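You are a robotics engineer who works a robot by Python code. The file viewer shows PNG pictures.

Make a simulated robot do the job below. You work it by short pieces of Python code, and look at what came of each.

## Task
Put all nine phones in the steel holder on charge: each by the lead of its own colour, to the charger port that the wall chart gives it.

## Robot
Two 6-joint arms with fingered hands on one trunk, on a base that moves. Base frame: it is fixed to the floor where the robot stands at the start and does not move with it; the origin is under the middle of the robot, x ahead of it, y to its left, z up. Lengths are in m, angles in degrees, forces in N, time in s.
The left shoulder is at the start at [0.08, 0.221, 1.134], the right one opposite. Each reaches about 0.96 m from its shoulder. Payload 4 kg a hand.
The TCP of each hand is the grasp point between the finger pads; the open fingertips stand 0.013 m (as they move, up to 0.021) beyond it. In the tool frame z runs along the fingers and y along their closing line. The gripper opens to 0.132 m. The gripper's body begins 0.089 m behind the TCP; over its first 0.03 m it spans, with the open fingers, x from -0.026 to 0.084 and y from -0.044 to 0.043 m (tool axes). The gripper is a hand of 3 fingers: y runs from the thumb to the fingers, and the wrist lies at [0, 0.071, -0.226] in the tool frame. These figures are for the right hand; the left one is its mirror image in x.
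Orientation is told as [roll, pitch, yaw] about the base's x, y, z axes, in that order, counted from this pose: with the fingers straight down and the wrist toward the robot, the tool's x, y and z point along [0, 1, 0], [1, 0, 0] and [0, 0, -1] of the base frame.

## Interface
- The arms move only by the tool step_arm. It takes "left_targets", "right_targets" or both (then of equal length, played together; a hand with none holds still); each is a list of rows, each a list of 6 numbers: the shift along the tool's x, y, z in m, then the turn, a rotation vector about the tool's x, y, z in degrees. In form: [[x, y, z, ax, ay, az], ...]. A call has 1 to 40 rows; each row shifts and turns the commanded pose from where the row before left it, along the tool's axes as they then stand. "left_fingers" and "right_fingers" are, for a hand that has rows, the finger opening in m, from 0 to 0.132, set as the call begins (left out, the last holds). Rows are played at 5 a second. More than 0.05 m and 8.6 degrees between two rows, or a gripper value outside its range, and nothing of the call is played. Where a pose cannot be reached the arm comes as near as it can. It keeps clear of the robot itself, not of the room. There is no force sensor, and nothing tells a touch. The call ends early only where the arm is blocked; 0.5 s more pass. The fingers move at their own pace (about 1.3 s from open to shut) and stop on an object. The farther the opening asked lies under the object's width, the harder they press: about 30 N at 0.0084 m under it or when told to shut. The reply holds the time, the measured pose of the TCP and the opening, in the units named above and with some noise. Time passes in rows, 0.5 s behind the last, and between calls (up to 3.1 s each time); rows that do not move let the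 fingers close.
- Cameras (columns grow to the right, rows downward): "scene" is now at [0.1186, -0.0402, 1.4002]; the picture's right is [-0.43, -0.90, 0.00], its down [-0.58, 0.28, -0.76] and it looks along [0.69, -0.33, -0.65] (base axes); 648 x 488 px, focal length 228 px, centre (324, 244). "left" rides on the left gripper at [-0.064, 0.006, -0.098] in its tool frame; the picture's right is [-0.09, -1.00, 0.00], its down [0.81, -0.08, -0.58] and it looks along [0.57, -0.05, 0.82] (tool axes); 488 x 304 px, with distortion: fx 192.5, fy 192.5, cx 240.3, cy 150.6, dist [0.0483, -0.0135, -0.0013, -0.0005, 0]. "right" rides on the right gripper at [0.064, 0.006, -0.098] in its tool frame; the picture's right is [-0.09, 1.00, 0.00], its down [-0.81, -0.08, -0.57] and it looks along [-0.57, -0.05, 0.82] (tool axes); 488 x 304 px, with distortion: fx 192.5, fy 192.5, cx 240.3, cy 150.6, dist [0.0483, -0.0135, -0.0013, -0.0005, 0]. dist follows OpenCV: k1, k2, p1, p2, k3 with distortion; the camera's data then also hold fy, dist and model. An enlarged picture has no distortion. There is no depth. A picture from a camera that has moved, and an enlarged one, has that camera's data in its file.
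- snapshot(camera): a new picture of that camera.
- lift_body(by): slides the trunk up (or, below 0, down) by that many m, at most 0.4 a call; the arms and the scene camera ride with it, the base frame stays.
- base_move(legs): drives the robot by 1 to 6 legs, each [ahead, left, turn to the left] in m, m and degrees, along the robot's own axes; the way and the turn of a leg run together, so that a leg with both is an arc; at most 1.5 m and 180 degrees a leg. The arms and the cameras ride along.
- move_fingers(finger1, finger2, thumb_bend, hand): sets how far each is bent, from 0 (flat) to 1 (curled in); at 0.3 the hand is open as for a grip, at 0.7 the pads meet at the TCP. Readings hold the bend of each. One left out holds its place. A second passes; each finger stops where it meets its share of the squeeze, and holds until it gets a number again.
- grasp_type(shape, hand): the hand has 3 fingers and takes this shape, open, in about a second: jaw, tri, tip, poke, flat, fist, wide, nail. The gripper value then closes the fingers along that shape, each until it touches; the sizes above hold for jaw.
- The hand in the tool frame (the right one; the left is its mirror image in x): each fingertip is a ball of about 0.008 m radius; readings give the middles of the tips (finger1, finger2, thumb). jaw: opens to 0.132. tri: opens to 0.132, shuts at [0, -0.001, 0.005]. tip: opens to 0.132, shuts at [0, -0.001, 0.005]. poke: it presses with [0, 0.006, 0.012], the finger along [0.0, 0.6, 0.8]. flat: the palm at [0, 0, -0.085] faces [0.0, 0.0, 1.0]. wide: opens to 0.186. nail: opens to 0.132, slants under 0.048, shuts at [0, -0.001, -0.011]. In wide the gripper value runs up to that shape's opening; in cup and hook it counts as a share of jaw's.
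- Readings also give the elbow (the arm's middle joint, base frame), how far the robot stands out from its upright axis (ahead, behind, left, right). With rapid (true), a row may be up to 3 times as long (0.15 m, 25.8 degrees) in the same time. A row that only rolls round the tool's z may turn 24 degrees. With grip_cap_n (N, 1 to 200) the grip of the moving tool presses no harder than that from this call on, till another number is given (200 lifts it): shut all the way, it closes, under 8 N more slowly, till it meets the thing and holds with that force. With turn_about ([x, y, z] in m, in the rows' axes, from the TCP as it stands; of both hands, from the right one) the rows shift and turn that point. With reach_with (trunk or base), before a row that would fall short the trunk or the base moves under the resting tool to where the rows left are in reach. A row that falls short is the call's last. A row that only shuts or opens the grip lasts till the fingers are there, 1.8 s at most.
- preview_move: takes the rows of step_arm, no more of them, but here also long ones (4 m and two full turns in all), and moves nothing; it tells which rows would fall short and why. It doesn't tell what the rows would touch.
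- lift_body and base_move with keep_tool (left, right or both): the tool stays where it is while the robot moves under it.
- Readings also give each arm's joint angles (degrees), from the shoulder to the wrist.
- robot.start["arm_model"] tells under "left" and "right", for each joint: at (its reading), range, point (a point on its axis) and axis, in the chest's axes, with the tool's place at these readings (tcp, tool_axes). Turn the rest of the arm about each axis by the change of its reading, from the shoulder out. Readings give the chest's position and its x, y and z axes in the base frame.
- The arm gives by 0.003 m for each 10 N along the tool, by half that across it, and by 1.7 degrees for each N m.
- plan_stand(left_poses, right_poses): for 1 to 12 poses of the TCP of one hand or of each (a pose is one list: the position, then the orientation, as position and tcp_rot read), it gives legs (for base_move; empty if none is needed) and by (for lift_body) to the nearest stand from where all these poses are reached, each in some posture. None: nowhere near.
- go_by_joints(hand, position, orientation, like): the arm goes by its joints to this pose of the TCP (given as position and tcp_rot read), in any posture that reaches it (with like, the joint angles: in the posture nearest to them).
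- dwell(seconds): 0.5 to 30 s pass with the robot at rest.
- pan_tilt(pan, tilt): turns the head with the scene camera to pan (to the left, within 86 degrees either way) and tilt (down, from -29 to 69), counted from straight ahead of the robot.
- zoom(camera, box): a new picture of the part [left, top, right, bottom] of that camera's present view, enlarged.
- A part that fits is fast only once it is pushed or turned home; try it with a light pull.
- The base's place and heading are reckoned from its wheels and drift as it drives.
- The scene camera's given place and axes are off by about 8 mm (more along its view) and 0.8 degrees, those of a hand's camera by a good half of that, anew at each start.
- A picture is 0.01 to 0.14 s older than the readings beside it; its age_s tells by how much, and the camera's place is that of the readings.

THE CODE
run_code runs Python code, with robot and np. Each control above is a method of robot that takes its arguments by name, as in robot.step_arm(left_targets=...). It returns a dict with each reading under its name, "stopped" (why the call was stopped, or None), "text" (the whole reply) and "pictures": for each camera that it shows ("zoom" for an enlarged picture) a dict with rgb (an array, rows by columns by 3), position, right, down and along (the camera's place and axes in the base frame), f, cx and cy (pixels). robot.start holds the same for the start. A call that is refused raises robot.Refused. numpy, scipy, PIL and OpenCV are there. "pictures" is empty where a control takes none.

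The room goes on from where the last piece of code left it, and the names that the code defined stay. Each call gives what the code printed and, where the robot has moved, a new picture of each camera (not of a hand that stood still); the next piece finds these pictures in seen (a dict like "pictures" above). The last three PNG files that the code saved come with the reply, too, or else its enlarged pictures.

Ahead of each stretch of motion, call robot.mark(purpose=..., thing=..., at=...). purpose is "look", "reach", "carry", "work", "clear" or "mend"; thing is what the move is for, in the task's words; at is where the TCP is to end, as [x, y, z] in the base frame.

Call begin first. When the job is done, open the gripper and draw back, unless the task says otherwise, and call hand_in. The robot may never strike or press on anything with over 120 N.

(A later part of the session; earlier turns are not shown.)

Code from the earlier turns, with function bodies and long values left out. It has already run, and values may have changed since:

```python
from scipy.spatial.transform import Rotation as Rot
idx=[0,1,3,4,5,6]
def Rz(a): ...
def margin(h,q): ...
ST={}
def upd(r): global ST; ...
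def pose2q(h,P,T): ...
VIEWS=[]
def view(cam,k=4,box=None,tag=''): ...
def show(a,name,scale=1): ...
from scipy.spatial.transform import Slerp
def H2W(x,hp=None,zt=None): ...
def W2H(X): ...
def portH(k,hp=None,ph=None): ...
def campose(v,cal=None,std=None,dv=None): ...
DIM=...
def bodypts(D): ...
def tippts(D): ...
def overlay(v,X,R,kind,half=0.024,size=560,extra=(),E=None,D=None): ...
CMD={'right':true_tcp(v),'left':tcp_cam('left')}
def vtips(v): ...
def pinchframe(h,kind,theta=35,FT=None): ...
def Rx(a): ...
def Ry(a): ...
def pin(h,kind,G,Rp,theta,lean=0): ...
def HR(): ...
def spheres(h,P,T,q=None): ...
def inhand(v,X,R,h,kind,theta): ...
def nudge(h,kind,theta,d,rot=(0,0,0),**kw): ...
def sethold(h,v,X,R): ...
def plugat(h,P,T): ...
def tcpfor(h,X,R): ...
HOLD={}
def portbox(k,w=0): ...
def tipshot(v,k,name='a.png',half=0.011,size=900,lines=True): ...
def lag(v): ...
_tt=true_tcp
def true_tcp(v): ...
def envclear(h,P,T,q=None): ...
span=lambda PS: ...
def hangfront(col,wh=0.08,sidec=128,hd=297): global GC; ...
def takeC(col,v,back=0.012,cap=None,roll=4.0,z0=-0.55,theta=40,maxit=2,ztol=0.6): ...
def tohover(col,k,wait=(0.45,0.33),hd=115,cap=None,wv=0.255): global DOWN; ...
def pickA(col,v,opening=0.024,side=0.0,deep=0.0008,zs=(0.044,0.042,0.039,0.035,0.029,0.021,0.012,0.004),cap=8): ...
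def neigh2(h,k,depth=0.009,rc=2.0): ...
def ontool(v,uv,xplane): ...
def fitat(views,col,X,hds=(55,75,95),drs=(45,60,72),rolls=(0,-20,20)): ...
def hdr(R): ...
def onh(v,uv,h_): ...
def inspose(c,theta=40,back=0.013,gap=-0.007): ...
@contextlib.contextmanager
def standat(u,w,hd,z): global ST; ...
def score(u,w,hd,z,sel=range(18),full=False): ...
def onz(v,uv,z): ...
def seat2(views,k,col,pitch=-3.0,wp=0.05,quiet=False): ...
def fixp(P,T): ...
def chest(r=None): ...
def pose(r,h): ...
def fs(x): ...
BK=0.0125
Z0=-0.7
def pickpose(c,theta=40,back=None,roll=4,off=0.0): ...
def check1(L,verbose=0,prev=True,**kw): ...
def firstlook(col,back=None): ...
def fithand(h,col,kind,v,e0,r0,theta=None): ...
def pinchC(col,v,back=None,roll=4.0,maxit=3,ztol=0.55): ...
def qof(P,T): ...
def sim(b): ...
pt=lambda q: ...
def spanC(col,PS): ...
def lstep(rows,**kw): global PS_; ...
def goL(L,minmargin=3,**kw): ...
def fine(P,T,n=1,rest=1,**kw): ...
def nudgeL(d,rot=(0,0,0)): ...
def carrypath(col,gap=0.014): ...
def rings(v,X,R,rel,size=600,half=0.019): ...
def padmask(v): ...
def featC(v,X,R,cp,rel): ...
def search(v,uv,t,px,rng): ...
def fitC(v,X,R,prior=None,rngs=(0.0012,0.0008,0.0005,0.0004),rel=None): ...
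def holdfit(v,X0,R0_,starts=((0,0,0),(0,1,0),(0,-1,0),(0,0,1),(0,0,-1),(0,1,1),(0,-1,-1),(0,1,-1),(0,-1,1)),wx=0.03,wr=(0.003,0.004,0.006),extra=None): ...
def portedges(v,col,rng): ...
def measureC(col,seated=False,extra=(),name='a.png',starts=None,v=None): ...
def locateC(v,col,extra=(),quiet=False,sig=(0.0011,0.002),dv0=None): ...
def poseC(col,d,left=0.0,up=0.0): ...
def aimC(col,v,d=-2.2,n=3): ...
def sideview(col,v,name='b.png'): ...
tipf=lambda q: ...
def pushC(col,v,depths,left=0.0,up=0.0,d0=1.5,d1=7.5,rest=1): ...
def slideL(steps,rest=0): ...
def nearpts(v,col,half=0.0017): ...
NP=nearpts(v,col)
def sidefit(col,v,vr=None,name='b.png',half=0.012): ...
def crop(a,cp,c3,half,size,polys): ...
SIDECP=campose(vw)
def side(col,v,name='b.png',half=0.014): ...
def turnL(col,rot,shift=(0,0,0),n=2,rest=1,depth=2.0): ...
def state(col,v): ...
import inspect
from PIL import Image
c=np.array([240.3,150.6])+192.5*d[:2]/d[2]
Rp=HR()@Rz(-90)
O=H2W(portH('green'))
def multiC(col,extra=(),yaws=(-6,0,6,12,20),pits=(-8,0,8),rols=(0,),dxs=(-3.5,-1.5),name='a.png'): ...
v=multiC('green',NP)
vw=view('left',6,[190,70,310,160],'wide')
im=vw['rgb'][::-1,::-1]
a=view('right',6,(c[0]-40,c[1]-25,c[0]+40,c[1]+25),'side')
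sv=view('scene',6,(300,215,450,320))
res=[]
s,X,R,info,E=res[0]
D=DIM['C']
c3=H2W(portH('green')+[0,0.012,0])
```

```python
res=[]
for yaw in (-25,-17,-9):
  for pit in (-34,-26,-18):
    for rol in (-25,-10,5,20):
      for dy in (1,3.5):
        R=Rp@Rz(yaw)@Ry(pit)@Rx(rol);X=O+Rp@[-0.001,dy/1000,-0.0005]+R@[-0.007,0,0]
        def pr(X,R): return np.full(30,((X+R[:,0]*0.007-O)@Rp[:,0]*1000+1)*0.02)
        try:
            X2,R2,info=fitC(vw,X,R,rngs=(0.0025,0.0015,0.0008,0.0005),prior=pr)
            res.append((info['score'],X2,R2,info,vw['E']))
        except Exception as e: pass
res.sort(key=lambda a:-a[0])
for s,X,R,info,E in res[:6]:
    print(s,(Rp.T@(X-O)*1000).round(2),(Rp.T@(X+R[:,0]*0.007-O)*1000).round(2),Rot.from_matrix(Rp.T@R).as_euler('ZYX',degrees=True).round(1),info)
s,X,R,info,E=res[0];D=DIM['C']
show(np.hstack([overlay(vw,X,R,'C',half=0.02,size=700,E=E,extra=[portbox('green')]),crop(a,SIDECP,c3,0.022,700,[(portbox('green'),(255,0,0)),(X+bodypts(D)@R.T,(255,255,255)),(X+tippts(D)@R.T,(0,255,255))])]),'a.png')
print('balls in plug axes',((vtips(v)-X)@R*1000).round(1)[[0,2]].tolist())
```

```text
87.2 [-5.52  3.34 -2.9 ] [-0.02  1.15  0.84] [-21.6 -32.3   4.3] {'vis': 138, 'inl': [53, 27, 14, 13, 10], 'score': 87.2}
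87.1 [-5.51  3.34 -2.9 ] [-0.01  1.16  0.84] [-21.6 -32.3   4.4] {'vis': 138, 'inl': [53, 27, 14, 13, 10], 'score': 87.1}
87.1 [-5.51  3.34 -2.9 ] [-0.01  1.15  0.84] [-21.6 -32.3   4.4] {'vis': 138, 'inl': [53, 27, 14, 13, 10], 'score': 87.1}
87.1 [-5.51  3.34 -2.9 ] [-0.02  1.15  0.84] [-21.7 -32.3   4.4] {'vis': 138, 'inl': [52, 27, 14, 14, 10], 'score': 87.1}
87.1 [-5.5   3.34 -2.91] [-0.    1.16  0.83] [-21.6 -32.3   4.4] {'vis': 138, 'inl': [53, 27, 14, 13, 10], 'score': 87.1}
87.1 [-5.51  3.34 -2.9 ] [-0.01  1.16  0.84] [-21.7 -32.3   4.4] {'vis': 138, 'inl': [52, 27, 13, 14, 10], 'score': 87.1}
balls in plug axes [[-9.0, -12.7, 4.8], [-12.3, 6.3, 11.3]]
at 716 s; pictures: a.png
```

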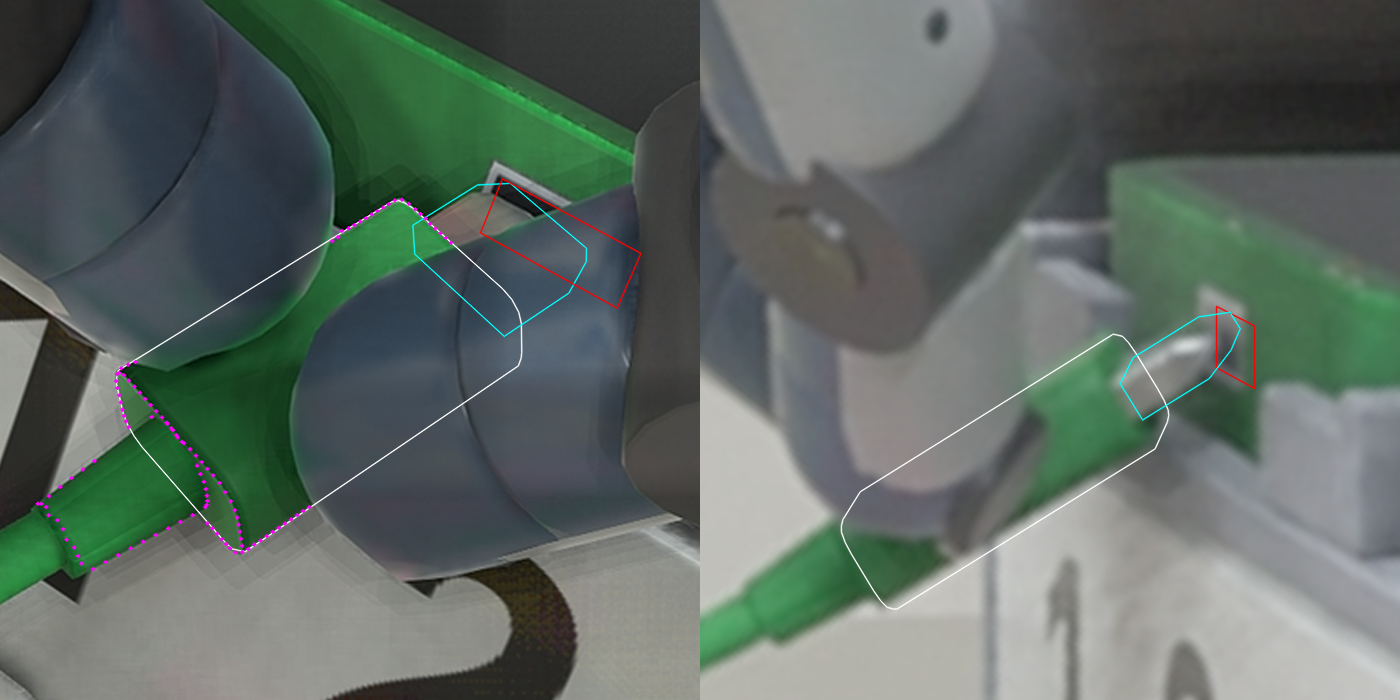

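```python
XG,RG=X,R
import re
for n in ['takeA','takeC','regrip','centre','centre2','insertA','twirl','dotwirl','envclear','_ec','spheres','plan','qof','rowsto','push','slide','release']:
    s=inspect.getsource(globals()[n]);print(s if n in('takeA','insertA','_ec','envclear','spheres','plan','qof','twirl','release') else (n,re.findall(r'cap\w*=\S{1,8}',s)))
for i in (82,83,86,110,111,112,132,133,134,268,269,272):
    w=VIEWS[i];st=w['st'];b=(vtips(w)-w['plug'][0])@w['plug'][1]*1000
    print(i,st['right_gripper_width'],st['right_bend'],b[0].round(1),b[2].round(1),w['lag'])
```

```text
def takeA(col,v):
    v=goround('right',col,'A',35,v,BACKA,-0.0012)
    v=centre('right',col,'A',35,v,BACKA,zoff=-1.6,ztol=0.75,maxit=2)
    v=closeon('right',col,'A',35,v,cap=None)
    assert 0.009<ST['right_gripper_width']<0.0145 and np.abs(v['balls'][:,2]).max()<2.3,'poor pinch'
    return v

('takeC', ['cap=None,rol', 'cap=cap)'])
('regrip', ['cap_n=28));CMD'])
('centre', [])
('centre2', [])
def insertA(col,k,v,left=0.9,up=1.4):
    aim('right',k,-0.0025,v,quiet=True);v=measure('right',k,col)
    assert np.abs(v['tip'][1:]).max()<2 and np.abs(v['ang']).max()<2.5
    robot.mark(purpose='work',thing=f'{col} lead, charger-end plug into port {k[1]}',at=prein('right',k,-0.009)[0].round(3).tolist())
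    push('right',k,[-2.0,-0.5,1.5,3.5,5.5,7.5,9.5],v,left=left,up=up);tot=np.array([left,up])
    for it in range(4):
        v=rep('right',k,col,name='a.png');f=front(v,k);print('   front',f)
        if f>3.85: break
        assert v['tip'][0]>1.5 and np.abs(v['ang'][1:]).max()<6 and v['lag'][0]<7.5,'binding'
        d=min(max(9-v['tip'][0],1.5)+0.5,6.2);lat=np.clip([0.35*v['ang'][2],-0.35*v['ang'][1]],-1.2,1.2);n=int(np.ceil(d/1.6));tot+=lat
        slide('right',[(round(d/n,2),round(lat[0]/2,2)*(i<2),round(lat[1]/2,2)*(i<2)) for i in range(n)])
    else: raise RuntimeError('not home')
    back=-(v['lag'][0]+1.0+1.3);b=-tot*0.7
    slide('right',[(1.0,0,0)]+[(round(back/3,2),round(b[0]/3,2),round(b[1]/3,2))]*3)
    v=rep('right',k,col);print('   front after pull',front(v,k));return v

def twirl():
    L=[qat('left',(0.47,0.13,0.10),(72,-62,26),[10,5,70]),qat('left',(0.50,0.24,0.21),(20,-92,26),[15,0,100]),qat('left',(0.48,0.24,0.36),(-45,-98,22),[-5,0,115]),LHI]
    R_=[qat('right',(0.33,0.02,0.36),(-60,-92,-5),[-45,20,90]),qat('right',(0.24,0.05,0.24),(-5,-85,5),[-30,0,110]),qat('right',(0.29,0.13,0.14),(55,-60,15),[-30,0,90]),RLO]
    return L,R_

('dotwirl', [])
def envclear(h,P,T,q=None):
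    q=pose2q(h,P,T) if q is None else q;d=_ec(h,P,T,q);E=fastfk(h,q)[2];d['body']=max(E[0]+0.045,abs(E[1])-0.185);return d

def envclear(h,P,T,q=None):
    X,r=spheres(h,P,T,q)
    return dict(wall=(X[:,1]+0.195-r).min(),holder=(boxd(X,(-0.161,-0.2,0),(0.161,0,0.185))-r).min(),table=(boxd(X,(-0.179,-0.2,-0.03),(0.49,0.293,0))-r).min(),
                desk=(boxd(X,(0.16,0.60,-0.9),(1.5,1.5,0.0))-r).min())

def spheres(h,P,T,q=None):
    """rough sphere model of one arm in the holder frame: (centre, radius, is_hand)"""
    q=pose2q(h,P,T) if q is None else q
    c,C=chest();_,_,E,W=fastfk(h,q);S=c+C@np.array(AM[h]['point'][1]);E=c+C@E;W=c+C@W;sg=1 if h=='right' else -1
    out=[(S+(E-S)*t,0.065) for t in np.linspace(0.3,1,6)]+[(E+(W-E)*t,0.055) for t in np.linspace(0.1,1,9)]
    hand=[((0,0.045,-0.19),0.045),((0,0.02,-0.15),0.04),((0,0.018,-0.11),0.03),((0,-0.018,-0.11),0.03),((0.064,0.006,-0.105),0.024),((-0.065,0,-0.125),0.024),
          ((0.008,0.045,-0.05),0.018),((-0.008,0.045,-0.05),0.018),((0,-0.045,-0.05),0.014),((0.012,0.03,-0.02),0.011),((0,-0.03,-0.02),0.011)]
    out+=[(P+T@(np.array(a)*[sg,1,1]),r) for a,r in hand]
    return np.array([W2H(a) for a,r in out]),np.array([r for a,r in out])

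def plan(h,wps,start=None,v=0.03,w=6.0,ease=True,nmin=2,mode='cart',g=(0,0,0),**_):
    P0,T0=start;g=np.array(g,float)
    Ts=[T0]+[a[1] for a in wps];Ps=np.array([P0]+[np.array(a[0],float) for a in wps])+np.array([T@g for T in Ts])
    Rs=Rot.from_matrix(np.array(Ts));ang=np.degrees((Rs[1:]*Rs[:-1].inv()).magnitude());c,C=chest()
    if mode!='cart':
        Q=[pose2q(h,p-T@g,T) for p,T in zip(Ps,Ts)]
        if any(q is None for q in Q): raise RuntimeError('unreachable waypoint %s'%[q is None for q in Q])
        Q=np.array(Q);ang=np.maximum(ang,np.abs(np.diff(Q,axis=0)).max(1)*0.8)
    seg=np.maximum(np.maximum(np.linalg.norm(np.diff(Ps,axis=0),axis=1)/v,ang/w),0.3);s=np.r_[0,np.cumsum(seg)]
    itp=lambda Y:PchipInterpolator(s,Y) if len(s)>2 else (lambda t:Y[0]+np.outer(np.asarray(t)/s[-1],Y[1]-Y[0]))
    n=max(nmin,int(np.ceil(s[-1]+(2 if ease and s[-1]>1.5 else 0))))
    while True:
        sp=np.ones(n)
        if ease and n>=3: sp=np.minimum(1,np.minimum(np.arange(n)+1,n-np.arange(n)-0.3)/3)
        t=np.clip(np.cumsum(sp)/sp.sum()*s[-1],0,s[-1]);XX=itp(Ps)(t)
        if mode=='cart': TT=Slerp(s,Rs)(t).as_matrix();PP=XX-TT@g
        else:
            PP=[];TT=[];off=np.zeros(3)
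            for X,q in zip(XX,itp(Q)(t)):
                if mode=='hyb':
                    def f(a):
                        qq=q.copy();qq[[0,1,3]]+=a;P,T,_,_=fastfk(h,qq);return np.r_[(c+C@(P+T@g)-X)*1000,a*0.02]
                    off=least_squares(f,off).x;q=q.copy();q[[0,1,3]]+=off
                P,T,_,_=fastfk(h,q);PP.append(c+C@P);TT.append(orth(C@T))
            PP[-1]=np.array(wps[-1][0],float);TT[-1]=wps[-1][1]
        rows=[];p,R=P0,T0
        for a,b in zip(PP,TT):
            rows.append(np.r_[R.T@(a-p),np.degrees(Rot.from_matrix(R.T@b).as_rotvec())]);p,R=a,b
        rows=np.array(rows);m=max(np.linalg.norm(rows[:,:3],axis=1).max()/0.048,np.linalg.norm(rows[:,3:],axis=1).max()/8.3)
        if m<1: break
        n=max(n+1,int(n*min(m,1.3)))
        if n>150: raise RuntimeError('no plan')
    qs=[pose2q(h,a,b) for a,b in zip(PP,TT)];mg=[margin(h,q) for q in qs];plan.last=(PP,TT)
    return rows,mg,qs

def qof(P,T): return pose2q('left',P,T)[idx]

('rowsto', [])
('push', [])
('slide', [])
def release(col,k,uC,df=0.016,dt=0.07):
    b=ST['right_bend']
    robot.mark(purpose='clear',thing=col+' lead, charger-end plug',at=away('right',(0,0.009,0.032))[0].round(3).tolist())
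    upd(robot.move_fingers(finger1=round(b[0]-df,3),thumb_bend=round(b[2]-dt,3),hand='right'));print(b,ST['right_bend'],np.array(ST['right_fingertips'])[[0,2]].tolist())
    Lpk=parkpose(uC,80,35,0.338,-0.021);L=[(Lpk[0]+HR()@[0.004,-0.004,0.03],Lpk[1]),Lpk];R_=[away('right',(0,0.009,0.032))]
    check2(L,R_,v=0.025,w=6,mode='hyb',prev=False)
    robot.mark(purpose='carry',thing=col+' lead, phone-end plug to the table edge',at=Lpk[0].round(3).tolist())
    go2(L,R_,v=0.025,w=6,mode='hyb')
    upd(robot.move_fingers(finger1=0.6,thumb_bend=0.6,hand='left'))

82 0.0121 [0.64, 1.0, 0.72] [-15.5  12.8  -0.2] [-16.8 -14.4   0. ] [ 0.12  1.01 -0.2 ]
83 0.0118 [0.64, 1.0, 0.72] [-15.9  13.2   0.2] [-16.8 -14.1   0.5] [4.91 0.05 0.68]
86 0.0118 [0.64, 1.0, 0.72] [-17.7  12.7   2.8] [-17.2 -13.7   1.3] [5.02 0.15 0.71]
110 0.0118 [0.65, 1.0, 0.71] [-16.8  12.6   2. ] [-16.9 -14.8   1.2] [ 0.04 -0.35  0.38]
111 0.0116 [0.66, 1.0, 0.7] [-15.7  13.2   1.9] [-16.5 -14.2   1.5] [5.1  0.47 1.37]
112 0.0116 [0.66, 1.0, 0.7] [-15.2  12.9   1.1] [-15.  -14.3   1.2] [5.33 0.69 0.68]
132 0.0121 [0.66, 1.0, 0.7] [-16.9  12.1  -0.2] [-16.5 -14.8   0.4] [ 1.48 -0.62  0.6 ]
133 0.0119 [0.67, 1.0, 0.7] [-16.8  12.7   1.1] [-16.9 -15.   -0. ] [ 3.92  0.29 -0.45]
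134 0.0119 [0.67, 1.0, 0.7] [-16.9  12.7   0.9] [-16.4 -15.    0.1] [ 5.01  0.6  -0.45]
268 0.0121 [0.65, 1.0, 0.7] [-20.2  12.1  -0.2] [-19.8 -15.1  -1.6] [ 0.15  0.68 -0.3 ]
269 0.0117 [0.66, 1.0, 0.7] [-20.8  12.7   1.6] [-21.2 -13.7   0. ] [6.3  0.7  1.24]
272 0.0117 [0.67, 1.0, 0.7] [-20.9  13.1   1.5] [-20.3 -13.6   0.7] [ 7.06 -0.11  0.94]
at 716 s; pictures: none, as the robot has not moved
```

```python
print('CMD vs true',lag(v))
for yaw,pit in ((-21,-32),(-15,-32),(-15,-28),(-15,-24),(-10,-28)):
    Rg=Rp@Rz(yaw)@Ry(pit)@Rx(4);G=XG-RG[:,0]*0.0145
    P,T=pin('left','C',G,Rg,40);q=pose2q('left',P,T)
    if q is None: print(yaw,pit,'unreachable');continue
    Xs,r=spheres('left',P,T,q)
    print(yaw,pit,'q',q[idx].round(0),'margin',round(margin('left',q)),{k:round(x*1000) for k,x in envclear('left',P,T).items()},'cam',(Xs[-7]*1000).round(),(Xs[-6]*1000).round())
    for nm,a in (('F',(-0.012,0.021,0.005)),('T',(0,-0.016,0.005)),('f2 knuckle',(0.012,-0.003,-0.03))): print('     ',nm,(W2H(P+T@a)*1000).round(1),end='')
    print()
print(qof(*CMD['left']).round(0))
FD={};TD={}
for w in VIEWS:
    st=w.get('st')
    if not st: continue
    for h in ('left',):
        if st.get(h+'_shape')=='fingers' and st[h+'_gripper_width']>0.015:
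            b=st[h+'_bend'];ft=np.array(st[h+'_fingertips'])
            FD.setdefault(b[0],[]).append(ft[0]);TD.setdefault(b[2],[]).append(ft[2])
for k in sorted(FD): print('F',k,len(FD[k]),(np.mean(FD[k],0)*1000).round(1),(np.std(FD[k],0)*1000).round(1))
for k in sorted(TD): print('T',k,len(TD[k]),(np.mean(TD[k],0)*1000).round(1),(np.std(TD[k],0)*1000).round(1))
for i in (292,297,300,303,307,310,313,316,319,323,325): print(i,VIEWS[i]['st']['left_bend'],(np.array(VIEWS[i]['st']['left_fingertips'])[[0,2]]*1000).round(1).tolist())
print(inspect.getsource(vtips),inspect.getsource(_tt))
```

```text
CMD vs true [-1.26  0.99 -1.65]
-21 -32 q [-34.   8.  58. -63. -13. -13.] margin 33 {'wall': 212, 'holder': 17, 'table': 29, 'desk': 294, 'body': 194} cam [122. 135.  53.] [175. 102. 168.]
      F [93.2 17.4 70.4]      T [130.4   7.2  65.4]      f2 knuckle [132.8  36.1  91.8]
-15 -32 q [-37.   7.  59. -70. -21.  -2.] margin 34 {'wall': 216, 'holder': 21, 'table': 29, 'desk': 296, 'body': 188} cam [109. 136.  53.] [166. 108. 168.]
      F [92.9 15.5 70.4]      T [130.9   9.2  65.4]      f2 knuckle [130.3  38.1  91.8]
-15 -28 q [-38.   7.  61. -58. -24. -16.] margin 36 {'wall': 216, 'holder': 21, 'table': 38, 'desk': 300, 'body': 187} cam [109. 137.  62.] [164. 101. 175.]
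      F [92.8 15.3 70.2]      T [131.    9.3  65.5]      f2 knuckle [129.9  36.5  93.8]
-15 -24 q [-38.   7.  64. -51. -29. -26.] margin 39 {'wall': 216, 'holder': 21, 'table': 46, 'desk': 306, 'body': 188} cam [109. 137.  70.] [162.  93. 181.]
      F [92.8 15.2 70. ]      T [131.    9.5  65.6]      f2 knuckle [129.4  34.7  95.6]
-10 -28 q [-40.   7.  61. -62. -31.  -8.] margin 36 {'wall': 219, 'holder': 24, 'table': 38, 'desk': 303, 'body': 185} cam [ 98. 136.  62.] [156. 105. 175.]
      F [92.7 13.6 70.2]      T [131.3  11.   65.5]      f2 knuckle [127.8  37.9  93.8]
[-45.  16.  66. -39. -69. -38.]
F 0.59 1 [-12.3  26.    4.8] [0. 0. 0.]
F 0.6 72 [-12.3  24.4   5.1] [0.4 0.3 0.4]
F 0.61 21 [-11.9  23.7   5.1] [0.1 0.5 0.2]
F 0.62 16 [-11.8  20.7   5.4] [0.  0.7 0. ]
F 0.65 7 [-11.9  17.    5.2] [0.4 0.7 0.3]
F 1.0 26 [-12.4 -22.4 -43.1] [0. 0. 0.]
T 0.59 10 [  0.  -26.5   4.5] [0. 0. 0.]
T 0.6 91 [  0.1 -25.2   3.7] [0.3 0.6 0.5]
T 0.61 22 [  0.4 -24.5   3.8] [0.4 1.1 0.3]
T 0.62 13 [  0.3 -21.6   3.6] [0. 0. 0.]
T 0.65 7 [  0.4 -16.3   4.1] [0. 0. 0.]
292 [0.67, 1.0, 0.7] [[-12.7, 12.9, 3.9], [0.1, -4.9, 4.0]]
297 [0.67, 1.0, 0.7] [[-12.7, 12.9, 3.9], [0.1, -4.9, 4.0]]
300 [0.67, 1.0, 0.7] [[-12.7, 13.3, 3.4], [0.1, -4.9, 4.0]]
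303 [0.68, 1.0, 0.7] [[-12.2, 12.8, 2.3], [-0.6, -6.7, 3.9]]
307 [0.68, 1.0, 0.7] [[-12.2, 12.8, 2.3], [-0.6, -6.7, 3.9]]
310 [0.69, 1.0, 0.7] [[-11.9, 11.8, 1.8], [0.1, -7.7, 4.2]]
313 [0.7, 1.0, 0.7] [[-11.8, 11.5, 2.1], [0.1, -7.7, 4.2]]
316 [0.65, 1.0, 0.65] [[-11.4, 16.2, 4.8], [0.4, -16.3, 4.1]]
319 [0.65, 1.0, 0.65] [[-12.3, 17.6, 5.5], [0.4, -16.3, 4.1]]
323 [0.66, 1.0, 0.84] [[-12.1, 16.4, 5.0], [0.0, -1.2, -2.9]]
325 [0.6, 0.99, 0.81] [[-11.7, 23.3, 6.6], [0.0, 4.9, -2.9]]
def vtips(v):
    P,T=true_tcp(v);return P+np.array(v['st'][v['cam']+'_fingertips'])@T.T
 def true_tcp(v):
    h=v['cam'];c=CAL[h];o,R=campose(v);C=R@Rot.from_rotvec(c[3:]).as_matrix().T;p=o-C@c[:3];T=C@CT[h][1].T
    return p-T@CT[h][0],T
at 716 s; pictures: none, as the robot has not moved
```

```python
upd(robot.move_fingers(finger1=0.635,thumb_bend=0.66,hand='left'))
print(ST['left_bend'],ST['left_gripper_width'],ST['left_fingertips'],ST['t'])
def refitC(col,X,R,box=(190,70,310,160),name='a.png',extra=(),jit=((0,0,0),),prior=None,loc=True):
    v=view('left',4,[28,0,428,290],f'left {col} phone');locateC(v,col,extra)
    cp=campose(v);d=(X-R[:,0]*0.012-cp[0])@cp[1];c=np.array([240.3,150.6])+192.5*d[:2]/d[2]
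    w=view('left',6,[c[0]-40,c[1]-48,c[0]+40,c[1]+40],'wide');w['dv']=v['dv'];v['v6']=w;res=[]
    for j in jit:
        try: X2,R2,info=fitC(w,X,R@Rot.from_rotvec(np.radians(j)).as_matrix(),rngs=(0.0025,0.0015,0.0008,0.0005),prior=prior);res.append((info['score'],X2,R2,info,w['E']))
        except Exception as e: print(e)
    s,X,R,info,E=max(res,key=lambda a:a[0]);v['plug']=w['plug']=(X,R);Rp=HR()@Rz(-90);O=H2W(portH(col))
    print('   front',(Rp.T@(X-O)*1000).round(2),'tip',(Rp.T@(X+R[:,0]*0.007-O)*1000).round(2),'ypr',Rot.from_matrix(Rp.T@R).as_euler('ZYX',degrees=True).round(1),info,'balls in plug',((vtips(v)-X)@R*1000).round(1)[[0,2]].tolist(),'lag',lag(v))
    if name: show(overlay(w,X,R,'C',half=0.022,size=700,E=E,extra=[portbox(col)]),name)
    return v
JIT=[(0,0,0),(0,8,0),(0,-8,0),(0,0,8),(0,0,-8),(10,0,0),(-10,0,0)]
v=refitC('green',XG,RG,extra=NP,jit=JIT)
```

```text
[0.63, 1.0, 0.66] 0.0224 [[-0.0117, 0.0193, 0.0048], [0.0121, -0.0213, -0.0442], [0.0, -0.0154, 0.0039]] 716.5
   loc specks 8 digits 3 extra 22 ports {'green': 29, 'white': 16} med 0.14 0.12 dv [-1.7  1.2  0.8] [0.11 0.19 0.15] sd [0.15 0.18 0.13]
   front [-5.59  3.53 -3.49] tip [-0.07  1.67  0.39] ypr [-18.6 -33.6   2. ] {'vis': 219, 'inl': [139, 25, 15, 14, 7], 'score': 162.8} balls in plug [[0.9, -21.6, 5.9], [-14.6, 11.0, 12.2]] lag [-1.8   0.72 -1.43]
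at 717 s; pictures: scene, left, a.png
```

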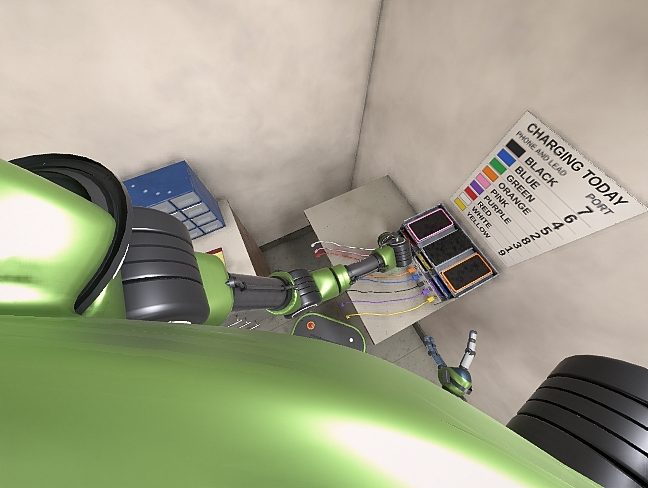

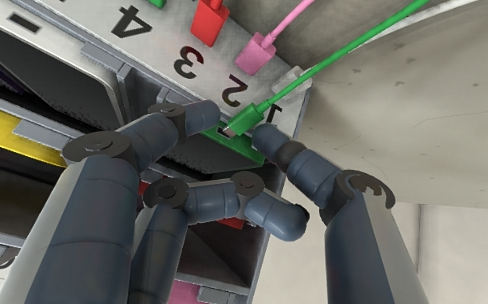

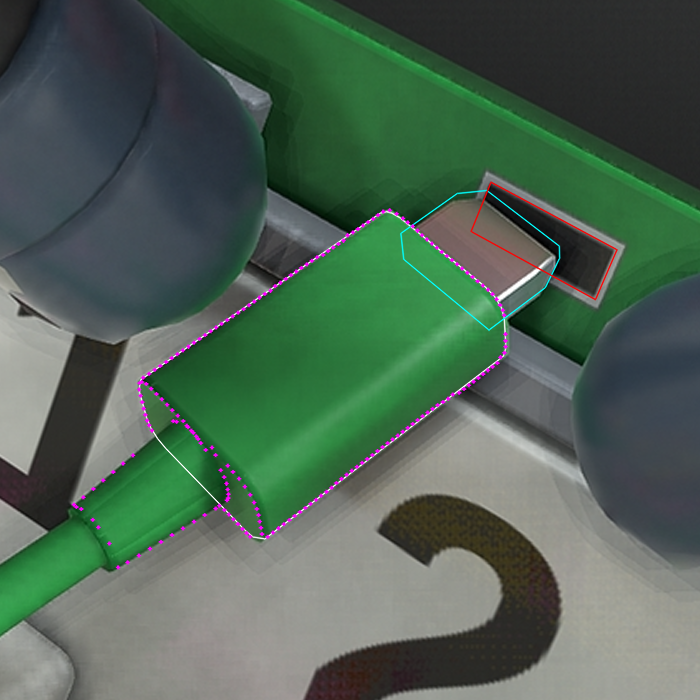

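```python
XG,RG=v['plug'];CMD['left']=true_tcp(v)
BKG=0.0145
def pinchpose(X,R,back,up=0.0,roll=4.0,side=0.0):
    return pin('left','C',X-R[:,0]*back+R[:,2]*(up-Z0/1000)+R[:,1]*side,R@Rx(roll),40)
print(Z0,BK)
Rg=RG@Ry(2)@Rz(1)
Pp,Tp=pin('left','C',XG-RG[:,0]*BKG+RG[:,2]*0.0075,Rg@Rx(4),40)
L=[(Pp,Tp)]
B,g=pinchframe('left','C',40)
PS=check1(L,v=0.01,w=6,mode='hyb',g=g)
ft=np.array(ST['left_fingertips'])
for P,T in PS: print(((P+ft[[0,2]]@T.T-XG)@RG*1000).round(1).tolist(),[(W2H(P+T@a)*1000).round(1).tolist() for a in ft[[0,2]]])
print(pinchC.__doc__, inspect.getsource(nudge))
```

```text
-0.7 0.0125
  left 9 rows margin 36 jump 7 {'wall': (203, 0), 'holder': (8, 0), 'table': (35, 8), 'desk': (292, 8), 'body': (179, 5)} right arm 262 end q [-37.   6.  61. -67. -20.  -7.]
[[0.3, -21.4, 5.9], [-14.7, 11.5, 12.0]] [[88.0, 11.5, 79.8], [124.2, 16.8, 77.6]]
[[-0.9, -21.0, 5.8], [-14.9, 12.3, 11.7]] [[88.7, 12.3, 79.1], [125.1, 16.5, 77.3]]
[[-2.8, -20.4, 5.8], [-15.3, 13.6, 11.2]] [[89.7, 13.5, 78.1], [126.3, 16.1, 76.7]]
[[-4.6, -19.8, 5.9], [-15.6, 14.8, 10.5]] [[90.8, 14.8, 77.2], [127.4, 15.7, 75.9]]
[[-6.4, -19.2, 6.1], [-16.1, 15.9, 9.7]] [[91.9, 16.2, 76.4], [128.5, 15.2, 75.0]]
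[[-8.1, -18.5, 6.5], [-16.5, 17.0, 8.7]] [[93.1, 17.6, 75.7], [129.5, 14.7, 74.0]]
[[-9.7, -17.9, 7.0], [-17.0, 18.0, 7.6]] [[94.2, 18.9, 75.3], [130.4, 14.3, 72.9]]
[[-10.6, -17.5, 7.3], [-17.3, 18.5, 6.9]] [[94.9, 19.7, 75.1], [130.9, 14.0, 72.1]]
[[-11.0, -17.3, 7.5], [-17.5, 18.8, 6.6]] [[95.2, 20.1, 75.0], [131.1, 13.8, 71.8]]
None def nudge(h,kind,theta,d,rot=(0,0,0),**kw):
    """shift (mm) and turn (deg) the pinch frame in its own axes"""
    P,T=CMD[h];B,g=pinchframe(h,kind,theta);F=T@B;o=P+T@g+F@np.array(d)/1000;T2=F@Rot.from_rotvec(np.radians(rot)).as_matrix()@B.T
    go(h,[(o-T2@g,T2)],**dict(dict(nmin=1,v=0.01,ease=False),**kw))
at 717 s; pictures: scene
```

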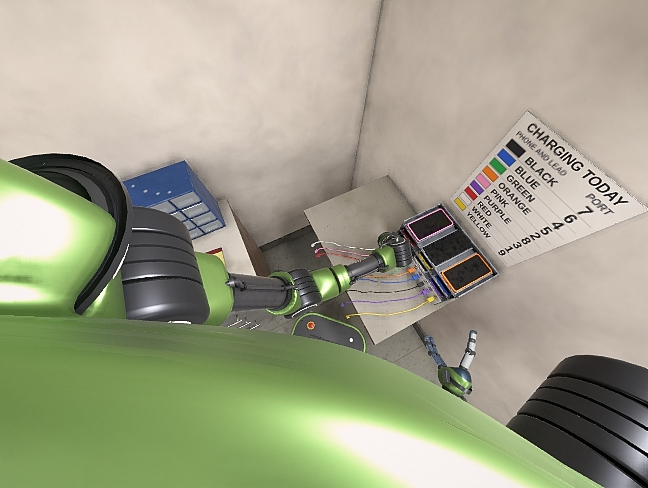

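```python
robot.mark(purpose='mend',thing='green lead, phone-end plug',at=Pp.round(3).tolist())
goL(L,v=0.01,w=6,mode='hyb',g=g)
v=refitC('green',XG,RG,jit=JIT[:3])
X,R=v['plug'];print([z.round(1) for z in inhand(v,X,R,'left','C',40)],ST['t'],np.array(ST['left_joint angles'])[idx],qof(*true_tcp(v)).round(1))
```

```text
loc specks 0 digits 3 extra 0 ports {'green': 17, 'white': 42, 'red': 42, 'yellow': 42, 'black': 42} med 0.11 0.07 dv [-0.6  0.9  2.9] [-0.09 -0.14 -0.14] sd [0.22 0.24 0.23]
   front [-7.25  3.78 -3.33] tip [-1.81  1.9   0.64] ypr [-19.  -34.6   0.7] {'vis': 185, 'inl': [94, 18, 15, 5, 9], 'score': 112.7} balls in plug [[-10.2, -18.2, 8.5], [-16.6, 18.6, 8.3]] lag [ 1.58 -0.39 -1.35]
[array([14. , -0.9, -8. ]), array([-5.4, -2.6, -1. ])] 719.7 [-36.6   5.1  61.9 -66.8 -19.2  -7.4] [-36.3   5.7  60.9 -67.7 -18.8  -6.5]
at 720 s; pictures: scene, left, a.png
```

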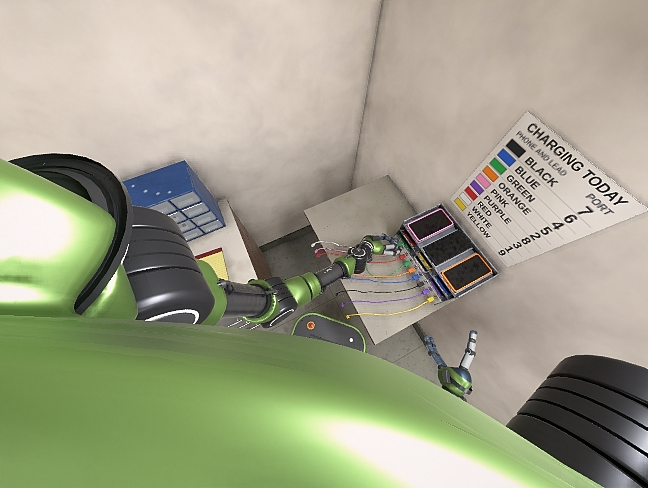

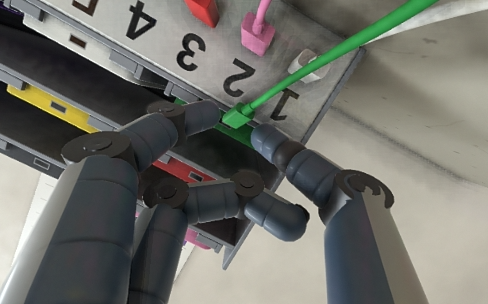

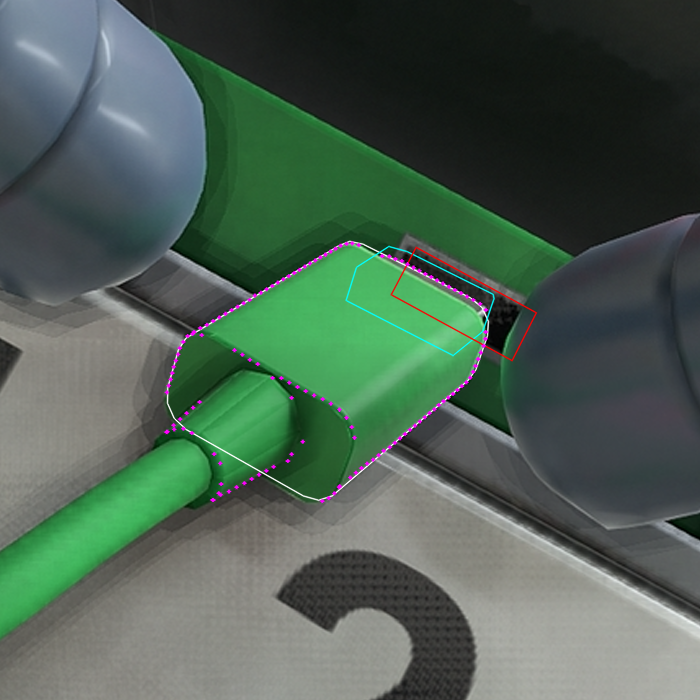

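```python
CMD['left']=true_tcp(v)
def nudgeL(d,rot=(0,0,0),**kw):
    P,T=CMD['left'];B,g=pinchframe('left','C',40);F=T@B;o=P+T@g+F@np.array(d)/1000;T2=F@Rot.from_rotvec(np.radians(rot)).as_matrix()@B.T
    fine(o-T2@g,T2,n=int(max(1,np.ceil(np.linalg.norm(d)/4),np.ceil(np.linalg.norm(rot)/4))),**kw)
nudgeL((0.0,-0.8,-7.4),(-1,-1,0),grip_cap_n=30)
XG,RG=v['plug']
v=refitC('green',XG,RG,jit=JIT[:3])
X,R=v['plug'];print([z.round(1) for z in inhand(v,X,R,'left','C',40)],ST['t'])
```

```text
loc specks 0 digits 3 extra 0 ports {'green': 25, 'white': 42, 'yellow': 41, 'black': 41} med 0.32 0.05 dv [-0.8  0.8  1.6] [-0.54 -0.01 -0.08] sd [0.2  0.29 0.26]
   front [-7.06  3.3  -3.7 ] tip [-1.54  1.48  0.21] ypr [-18.2 -34.    2.7] {'vis': 181, 'inl': [102, 21, 15, 7, 8], 'score': 125.6} balls in plug [[-10.4, -18.4, 2.6], [-16.5, 18.4, 0.2]] lag [ 0.02  0.8  -0.26]
[array([13.7,  0.1, -1.5]), array([-2.3, -0.7, -0.7])] 720.7
at 721 s; pictures: scene, left, a.png
```

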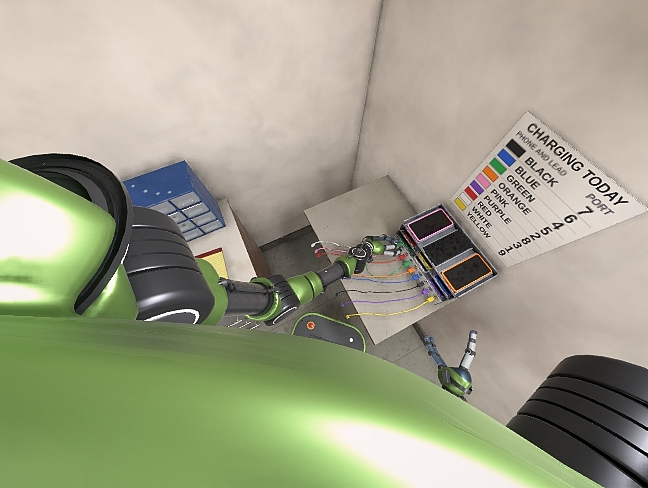

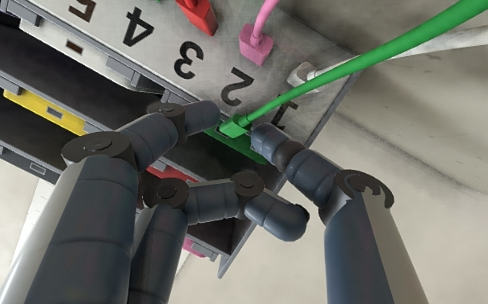

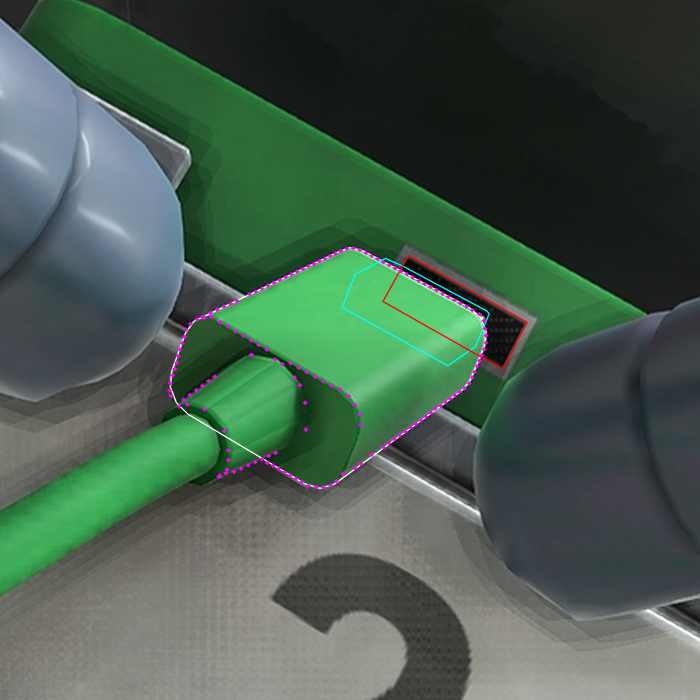

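```python
CMD['left']=true_tcp(v)
nudgeL((-0.3,0.0,-0.9))
XG,RG=v['plug']
v=refitC('green',XG,RG,jit=JIT[:3])
X,R=v['plug'];e0,r0=inhand(v,X,R,'left','C',40);print(e0.round(2),r0.round(1),ST['t'])
if abs(e0[2]+0.6)<0.55 and abs(e0[1])<1.5:
    upd(robot.move_fingers(finger1=0.76,thumb_bend=0.76,hand='left'))
    print('closed',ST['left_bend'],ST['left_gripper_width'],ST['left_fingertips'])
    v=refitC('green',X,R,jit=JIT,name='b.png')
    X,R=v['plug'];print([z.round(1) for z in inhand(v,X,R,'left','C',40)],ST['t'])
```

```text
loc specks 0 digits 3 extra 0 ports {'green': 25, 'white': 42, 'yellow': 42, 'black': 41} med 0.29 0.06 dv [-1.6 -0.5  1.1] [-0.42 -0.   -0.05] sd [0.2  0.29 0.26]
   front [-6.88  3.3  -3.65] tip [-1.36  1.48  0.26] ypr [-18.3 -33.9   2.7] {'vis': 181, 'inl': [102, 21, 15, 6, 8], 'score': 127.2} balls in plug [[-10.7, -18.3, 1.9], [-16.8, 18.5, -0.5]] lag [-0.1  -0.11 -0.3 ]
[13.98  0.05 -0.86] [-2.3 -0.7 -0.7] 721.1
closed [0.65, 1.0, 0.74] 0.0077 [[-0.0118, 0.0161, 0.0052], [0.0121, -0.0213, -0.0442], [0.0, -0.0026, 0.0011]]
   loc specks 0 digits 4 extra 0 ports {'white': 42, 'yellow': 42, 'black': 41} med 0.09 0.06 dv [-1.2  0.6  0.6] [-0.13 -0.    0.02] sd [0.26 0.29 0.25]
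   front [-2.04  3.    1.11] tip [1.36 0.91 6.86] ypr [-31.5 -55.2  28. ] {'vis': 158, 'inl': [50, 8, 4, 8, 4], 'score': 55.2} balls in plug [[-15.7, -15.2, 10.9], [-18.1, 7.2, 10.4]] lag [ 0.4  -0.82 -0.38]
[array([21.1,  0.8,  0.1]), array([ 13.4, -24.1,  -3.5])] 722.2
at 722 s; pictures: scene, left, a.png, b.png
```

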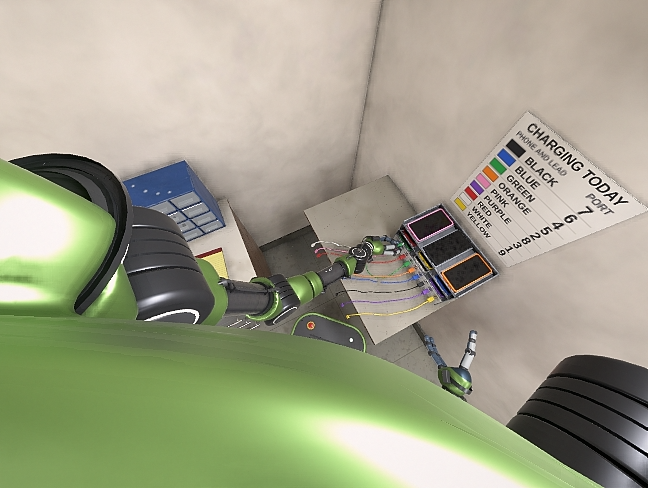

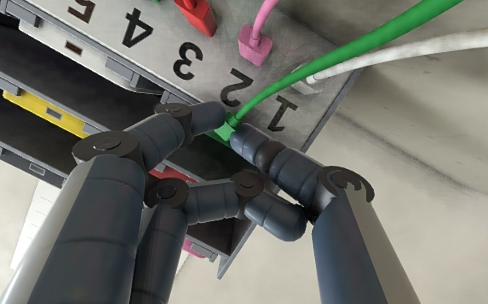

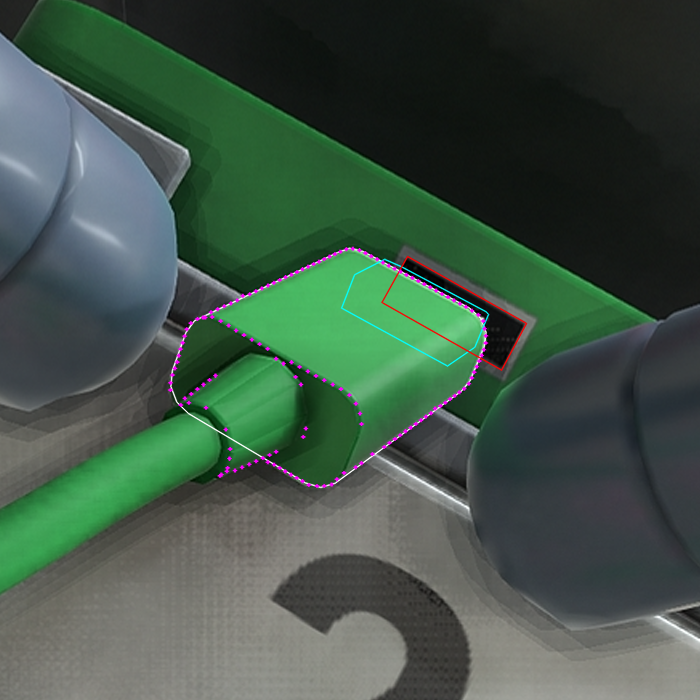

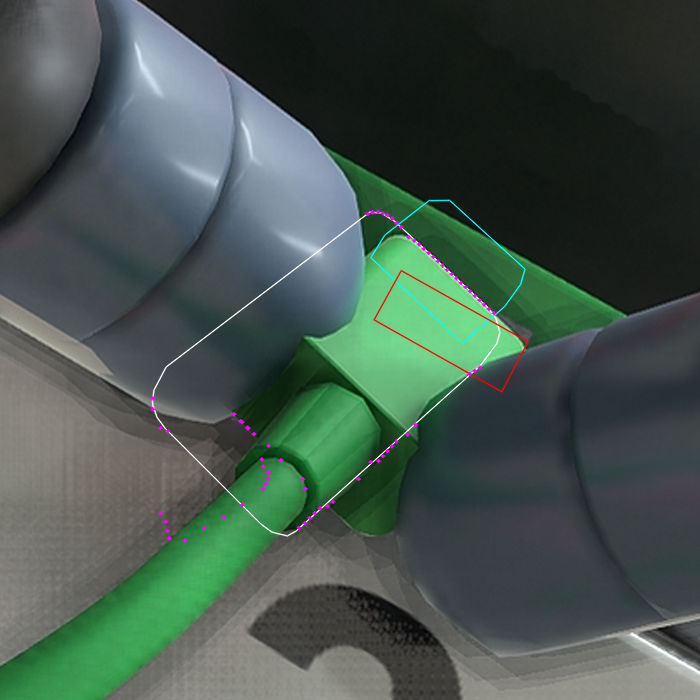

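```python
def multihold(v,w,X0=None,R0_=None,rolls=(-12,0,12,24),yaws=(-8,0,8,16),pits=(-8,0,8),back=0.0155,name='a.png',col='green'):
    """fit a pinched plug with no earlier estimate: start between the two fingertips"""
    P,T=true_tcp(v);B,g=pinchframe('left','C',40);F=T@B;m=vtips(v)[[0,2]].mean(0);res=[]
    for ro in rolls:
      for ya in yaws:
        for pi in pits:
            R=F@Rz(ya)@Ry(pi)@Rx(ro);X=m+R[:,0]*back
            try: X2,R2,info=fitC(w,X,R,rngs=(0.0025,0.0015,0.0008,0.0005));res.append((info['score'],X2,R2,info,w['E']))
            except Exception as e: pass
    res.sort(key=lambda a:-a[0])
    for s,X,R,info,E in res[:3]: print('  ',s,[z.round(1) for z in inhand(v,X,R,'left','C',40)],info,'balls',((vtips(v)-X)@R*1000).round(1)[[0,2]].tolist())
    s,X,R,info,E=res[0];v['plug']=w['plug']=(X,R);w['E']=E
    if name: show(overlay(w,X,R,'C',half=0.018,size=700,E=E,extra=[portbox(col)]),name)
    return X,R
X,R=multihold(v,v['v6'])
print('front',(Rp.T@(X-O)*1000).round(2),'tip',(Rp.T@(X+R[:,0]*0.007-O)*1000).round(2),'ypr',Rot.from_matrix(Rp.T@R).as_euler('ZYX',degrees=True).round(1))
```

```text
64.8 [array([15.4, -2.4,  0.9]), array([16.9, -0.9,  5.6])] {'vis': 122, 'inl': [44, 12, 14, 10, 12], 'score': 64.8} balls [[-14.3, -10.6, 2.7], [-13.9, 11.7, -0.0]]
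   64.8 [array([15.4, -2.4,  0.9]), array([16.9, -0.9,  5.6])] {'vis': 122, 'inl': [44, 12, 14, 9, 12], 'score': 64.8} balls [[-14.3, -10.6, 2.7], [-13.9, 11.7, -0.0]]
   64.2 [array([41.5,  4.8, -8.5]), array([17.2, -7.8,  5.8])] {'vis': 159, 'inl': [47, 16, 12, 7, 2], 'score': 64.2} balls [[-39.1, -11.2, 18.5], [-38.4, 11.1, 15.8]]
front [-7.84  1.46 -1.59] tip [-2.21  0.35  2.41] ypr [-11.2 -34.9  17.9]
at 722 s; pictures: a.png
```

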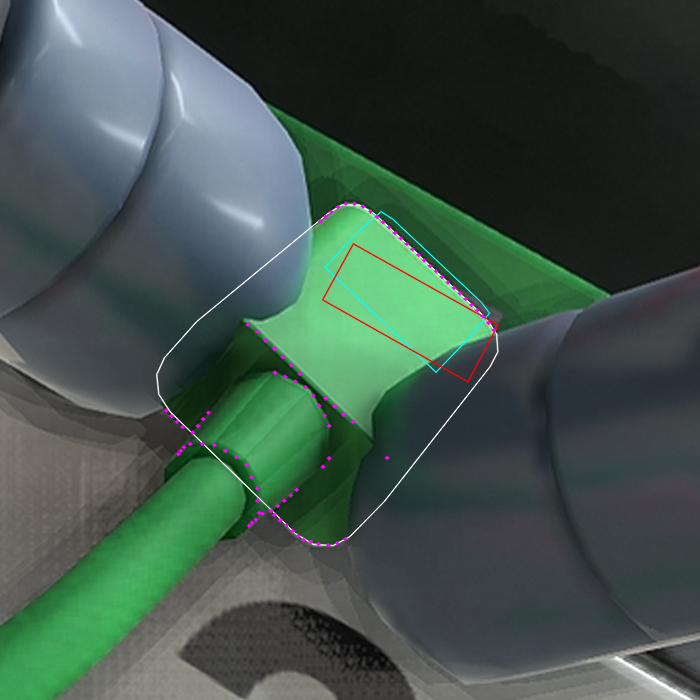

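```python
sethold('left',v,X,R);CMD['left']=true_tcp(v)
Rmid=Rot.from_matrix(R)
w1=tcpfor('left',X+Rp@[-0.005,0,0.0015],(Slerp([0,1],Rot.from_matrix([R,Rp]))(0.12)).as_matrix())
w2=poseC('green',-7.5)
L=[w1,w2];gt=HOLD['left'][0]
PS=check1(L,v=0.01,w=6,mode='hyb',g=gt)
for P,T in PS[::2]:
    X_,R_=plugat('left',P,T);print((Rp.T@(X_+R_[:,0]*0.007-O)*1000).round(1),end=' ')
Ph,Th=poseC('green',7)
for nm,a in (('F',(-0.012,0.016,0.005)),('T',(0,-0.003,0.001)),('f1 knuckle',(-0.012,0.036,-0.012)),('f2 knuckle',(0.012,0.03,-0.04)),('f2 dist',(0.012,-0.003,-0.03)),('t knuckle',(0,-0.017,-0.014))): print(nm,(W2H(Ph+Th@a)*1000).round(1))
robot.mark(purpose='mend',thing='green lead, phone-end plug to the green phone',at=w2[0].round(3).tolist())
goL(L,v=0.01,w=6,mode='hyb',g=gt)
v=measureC('green')
state('green',v)
```

```text
left 11 rows margin 33 jump 9 {'wall': (213, 10), 'holder': (18, 10), 'table': (28, 0), 'desk': (293, 1), 'body': (182, 4)} right arm 319 end q [-36.  15.  68. -15. -64. -57.]
[-2.9  0.4  2.6] [-5.9  0.5  3.4] [-7.3  0.5  3.3] [-7.6  0.5  2.4] [-7.6  0.3  0.9] [-7.5 -0.   0. ] F [93.6 11.2 81.6]
T [116.2  10.6  78.7]
f1 knuckle [ 82.9  15.7 105.1]
f2 knuckle [109.   17.3 131.8]
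f2 dist [131.8  21.  106.2]
t knuckle [131.4  24.1  82. ]
   loc specks 3 digits 2 extra 0 ports {'green': 34, 'white': 42} med 0.33 0.06 dv [-0.9  0.8  0.7] [-0.07  0.14  0.  ] sd [0.21 0.27 0.16]
   tip in/left/up [-7.36  0.96  1.04] ang [-5.2 -1.9  4.1] | slip [-0.   0.9  2.3] [-5.2 -2.1  4.2] lag [-0.22  0.43  1.45] front -2.08 {'vis': 32, 'inl': [17, 0, 2, 0, 0], 'score': 14.8} t 725.1
   bend [0.7, 0.99, 0.76] open 0.0004 in hand [array([15.2, -2.2,  3.3]), array([11.8, -3.8,  9.4])] balls [[-18.1, -4.6, -1.3], [-13.3, 9.5, 0.2]]
at 725 s; pictures: scene, left, a.png
```

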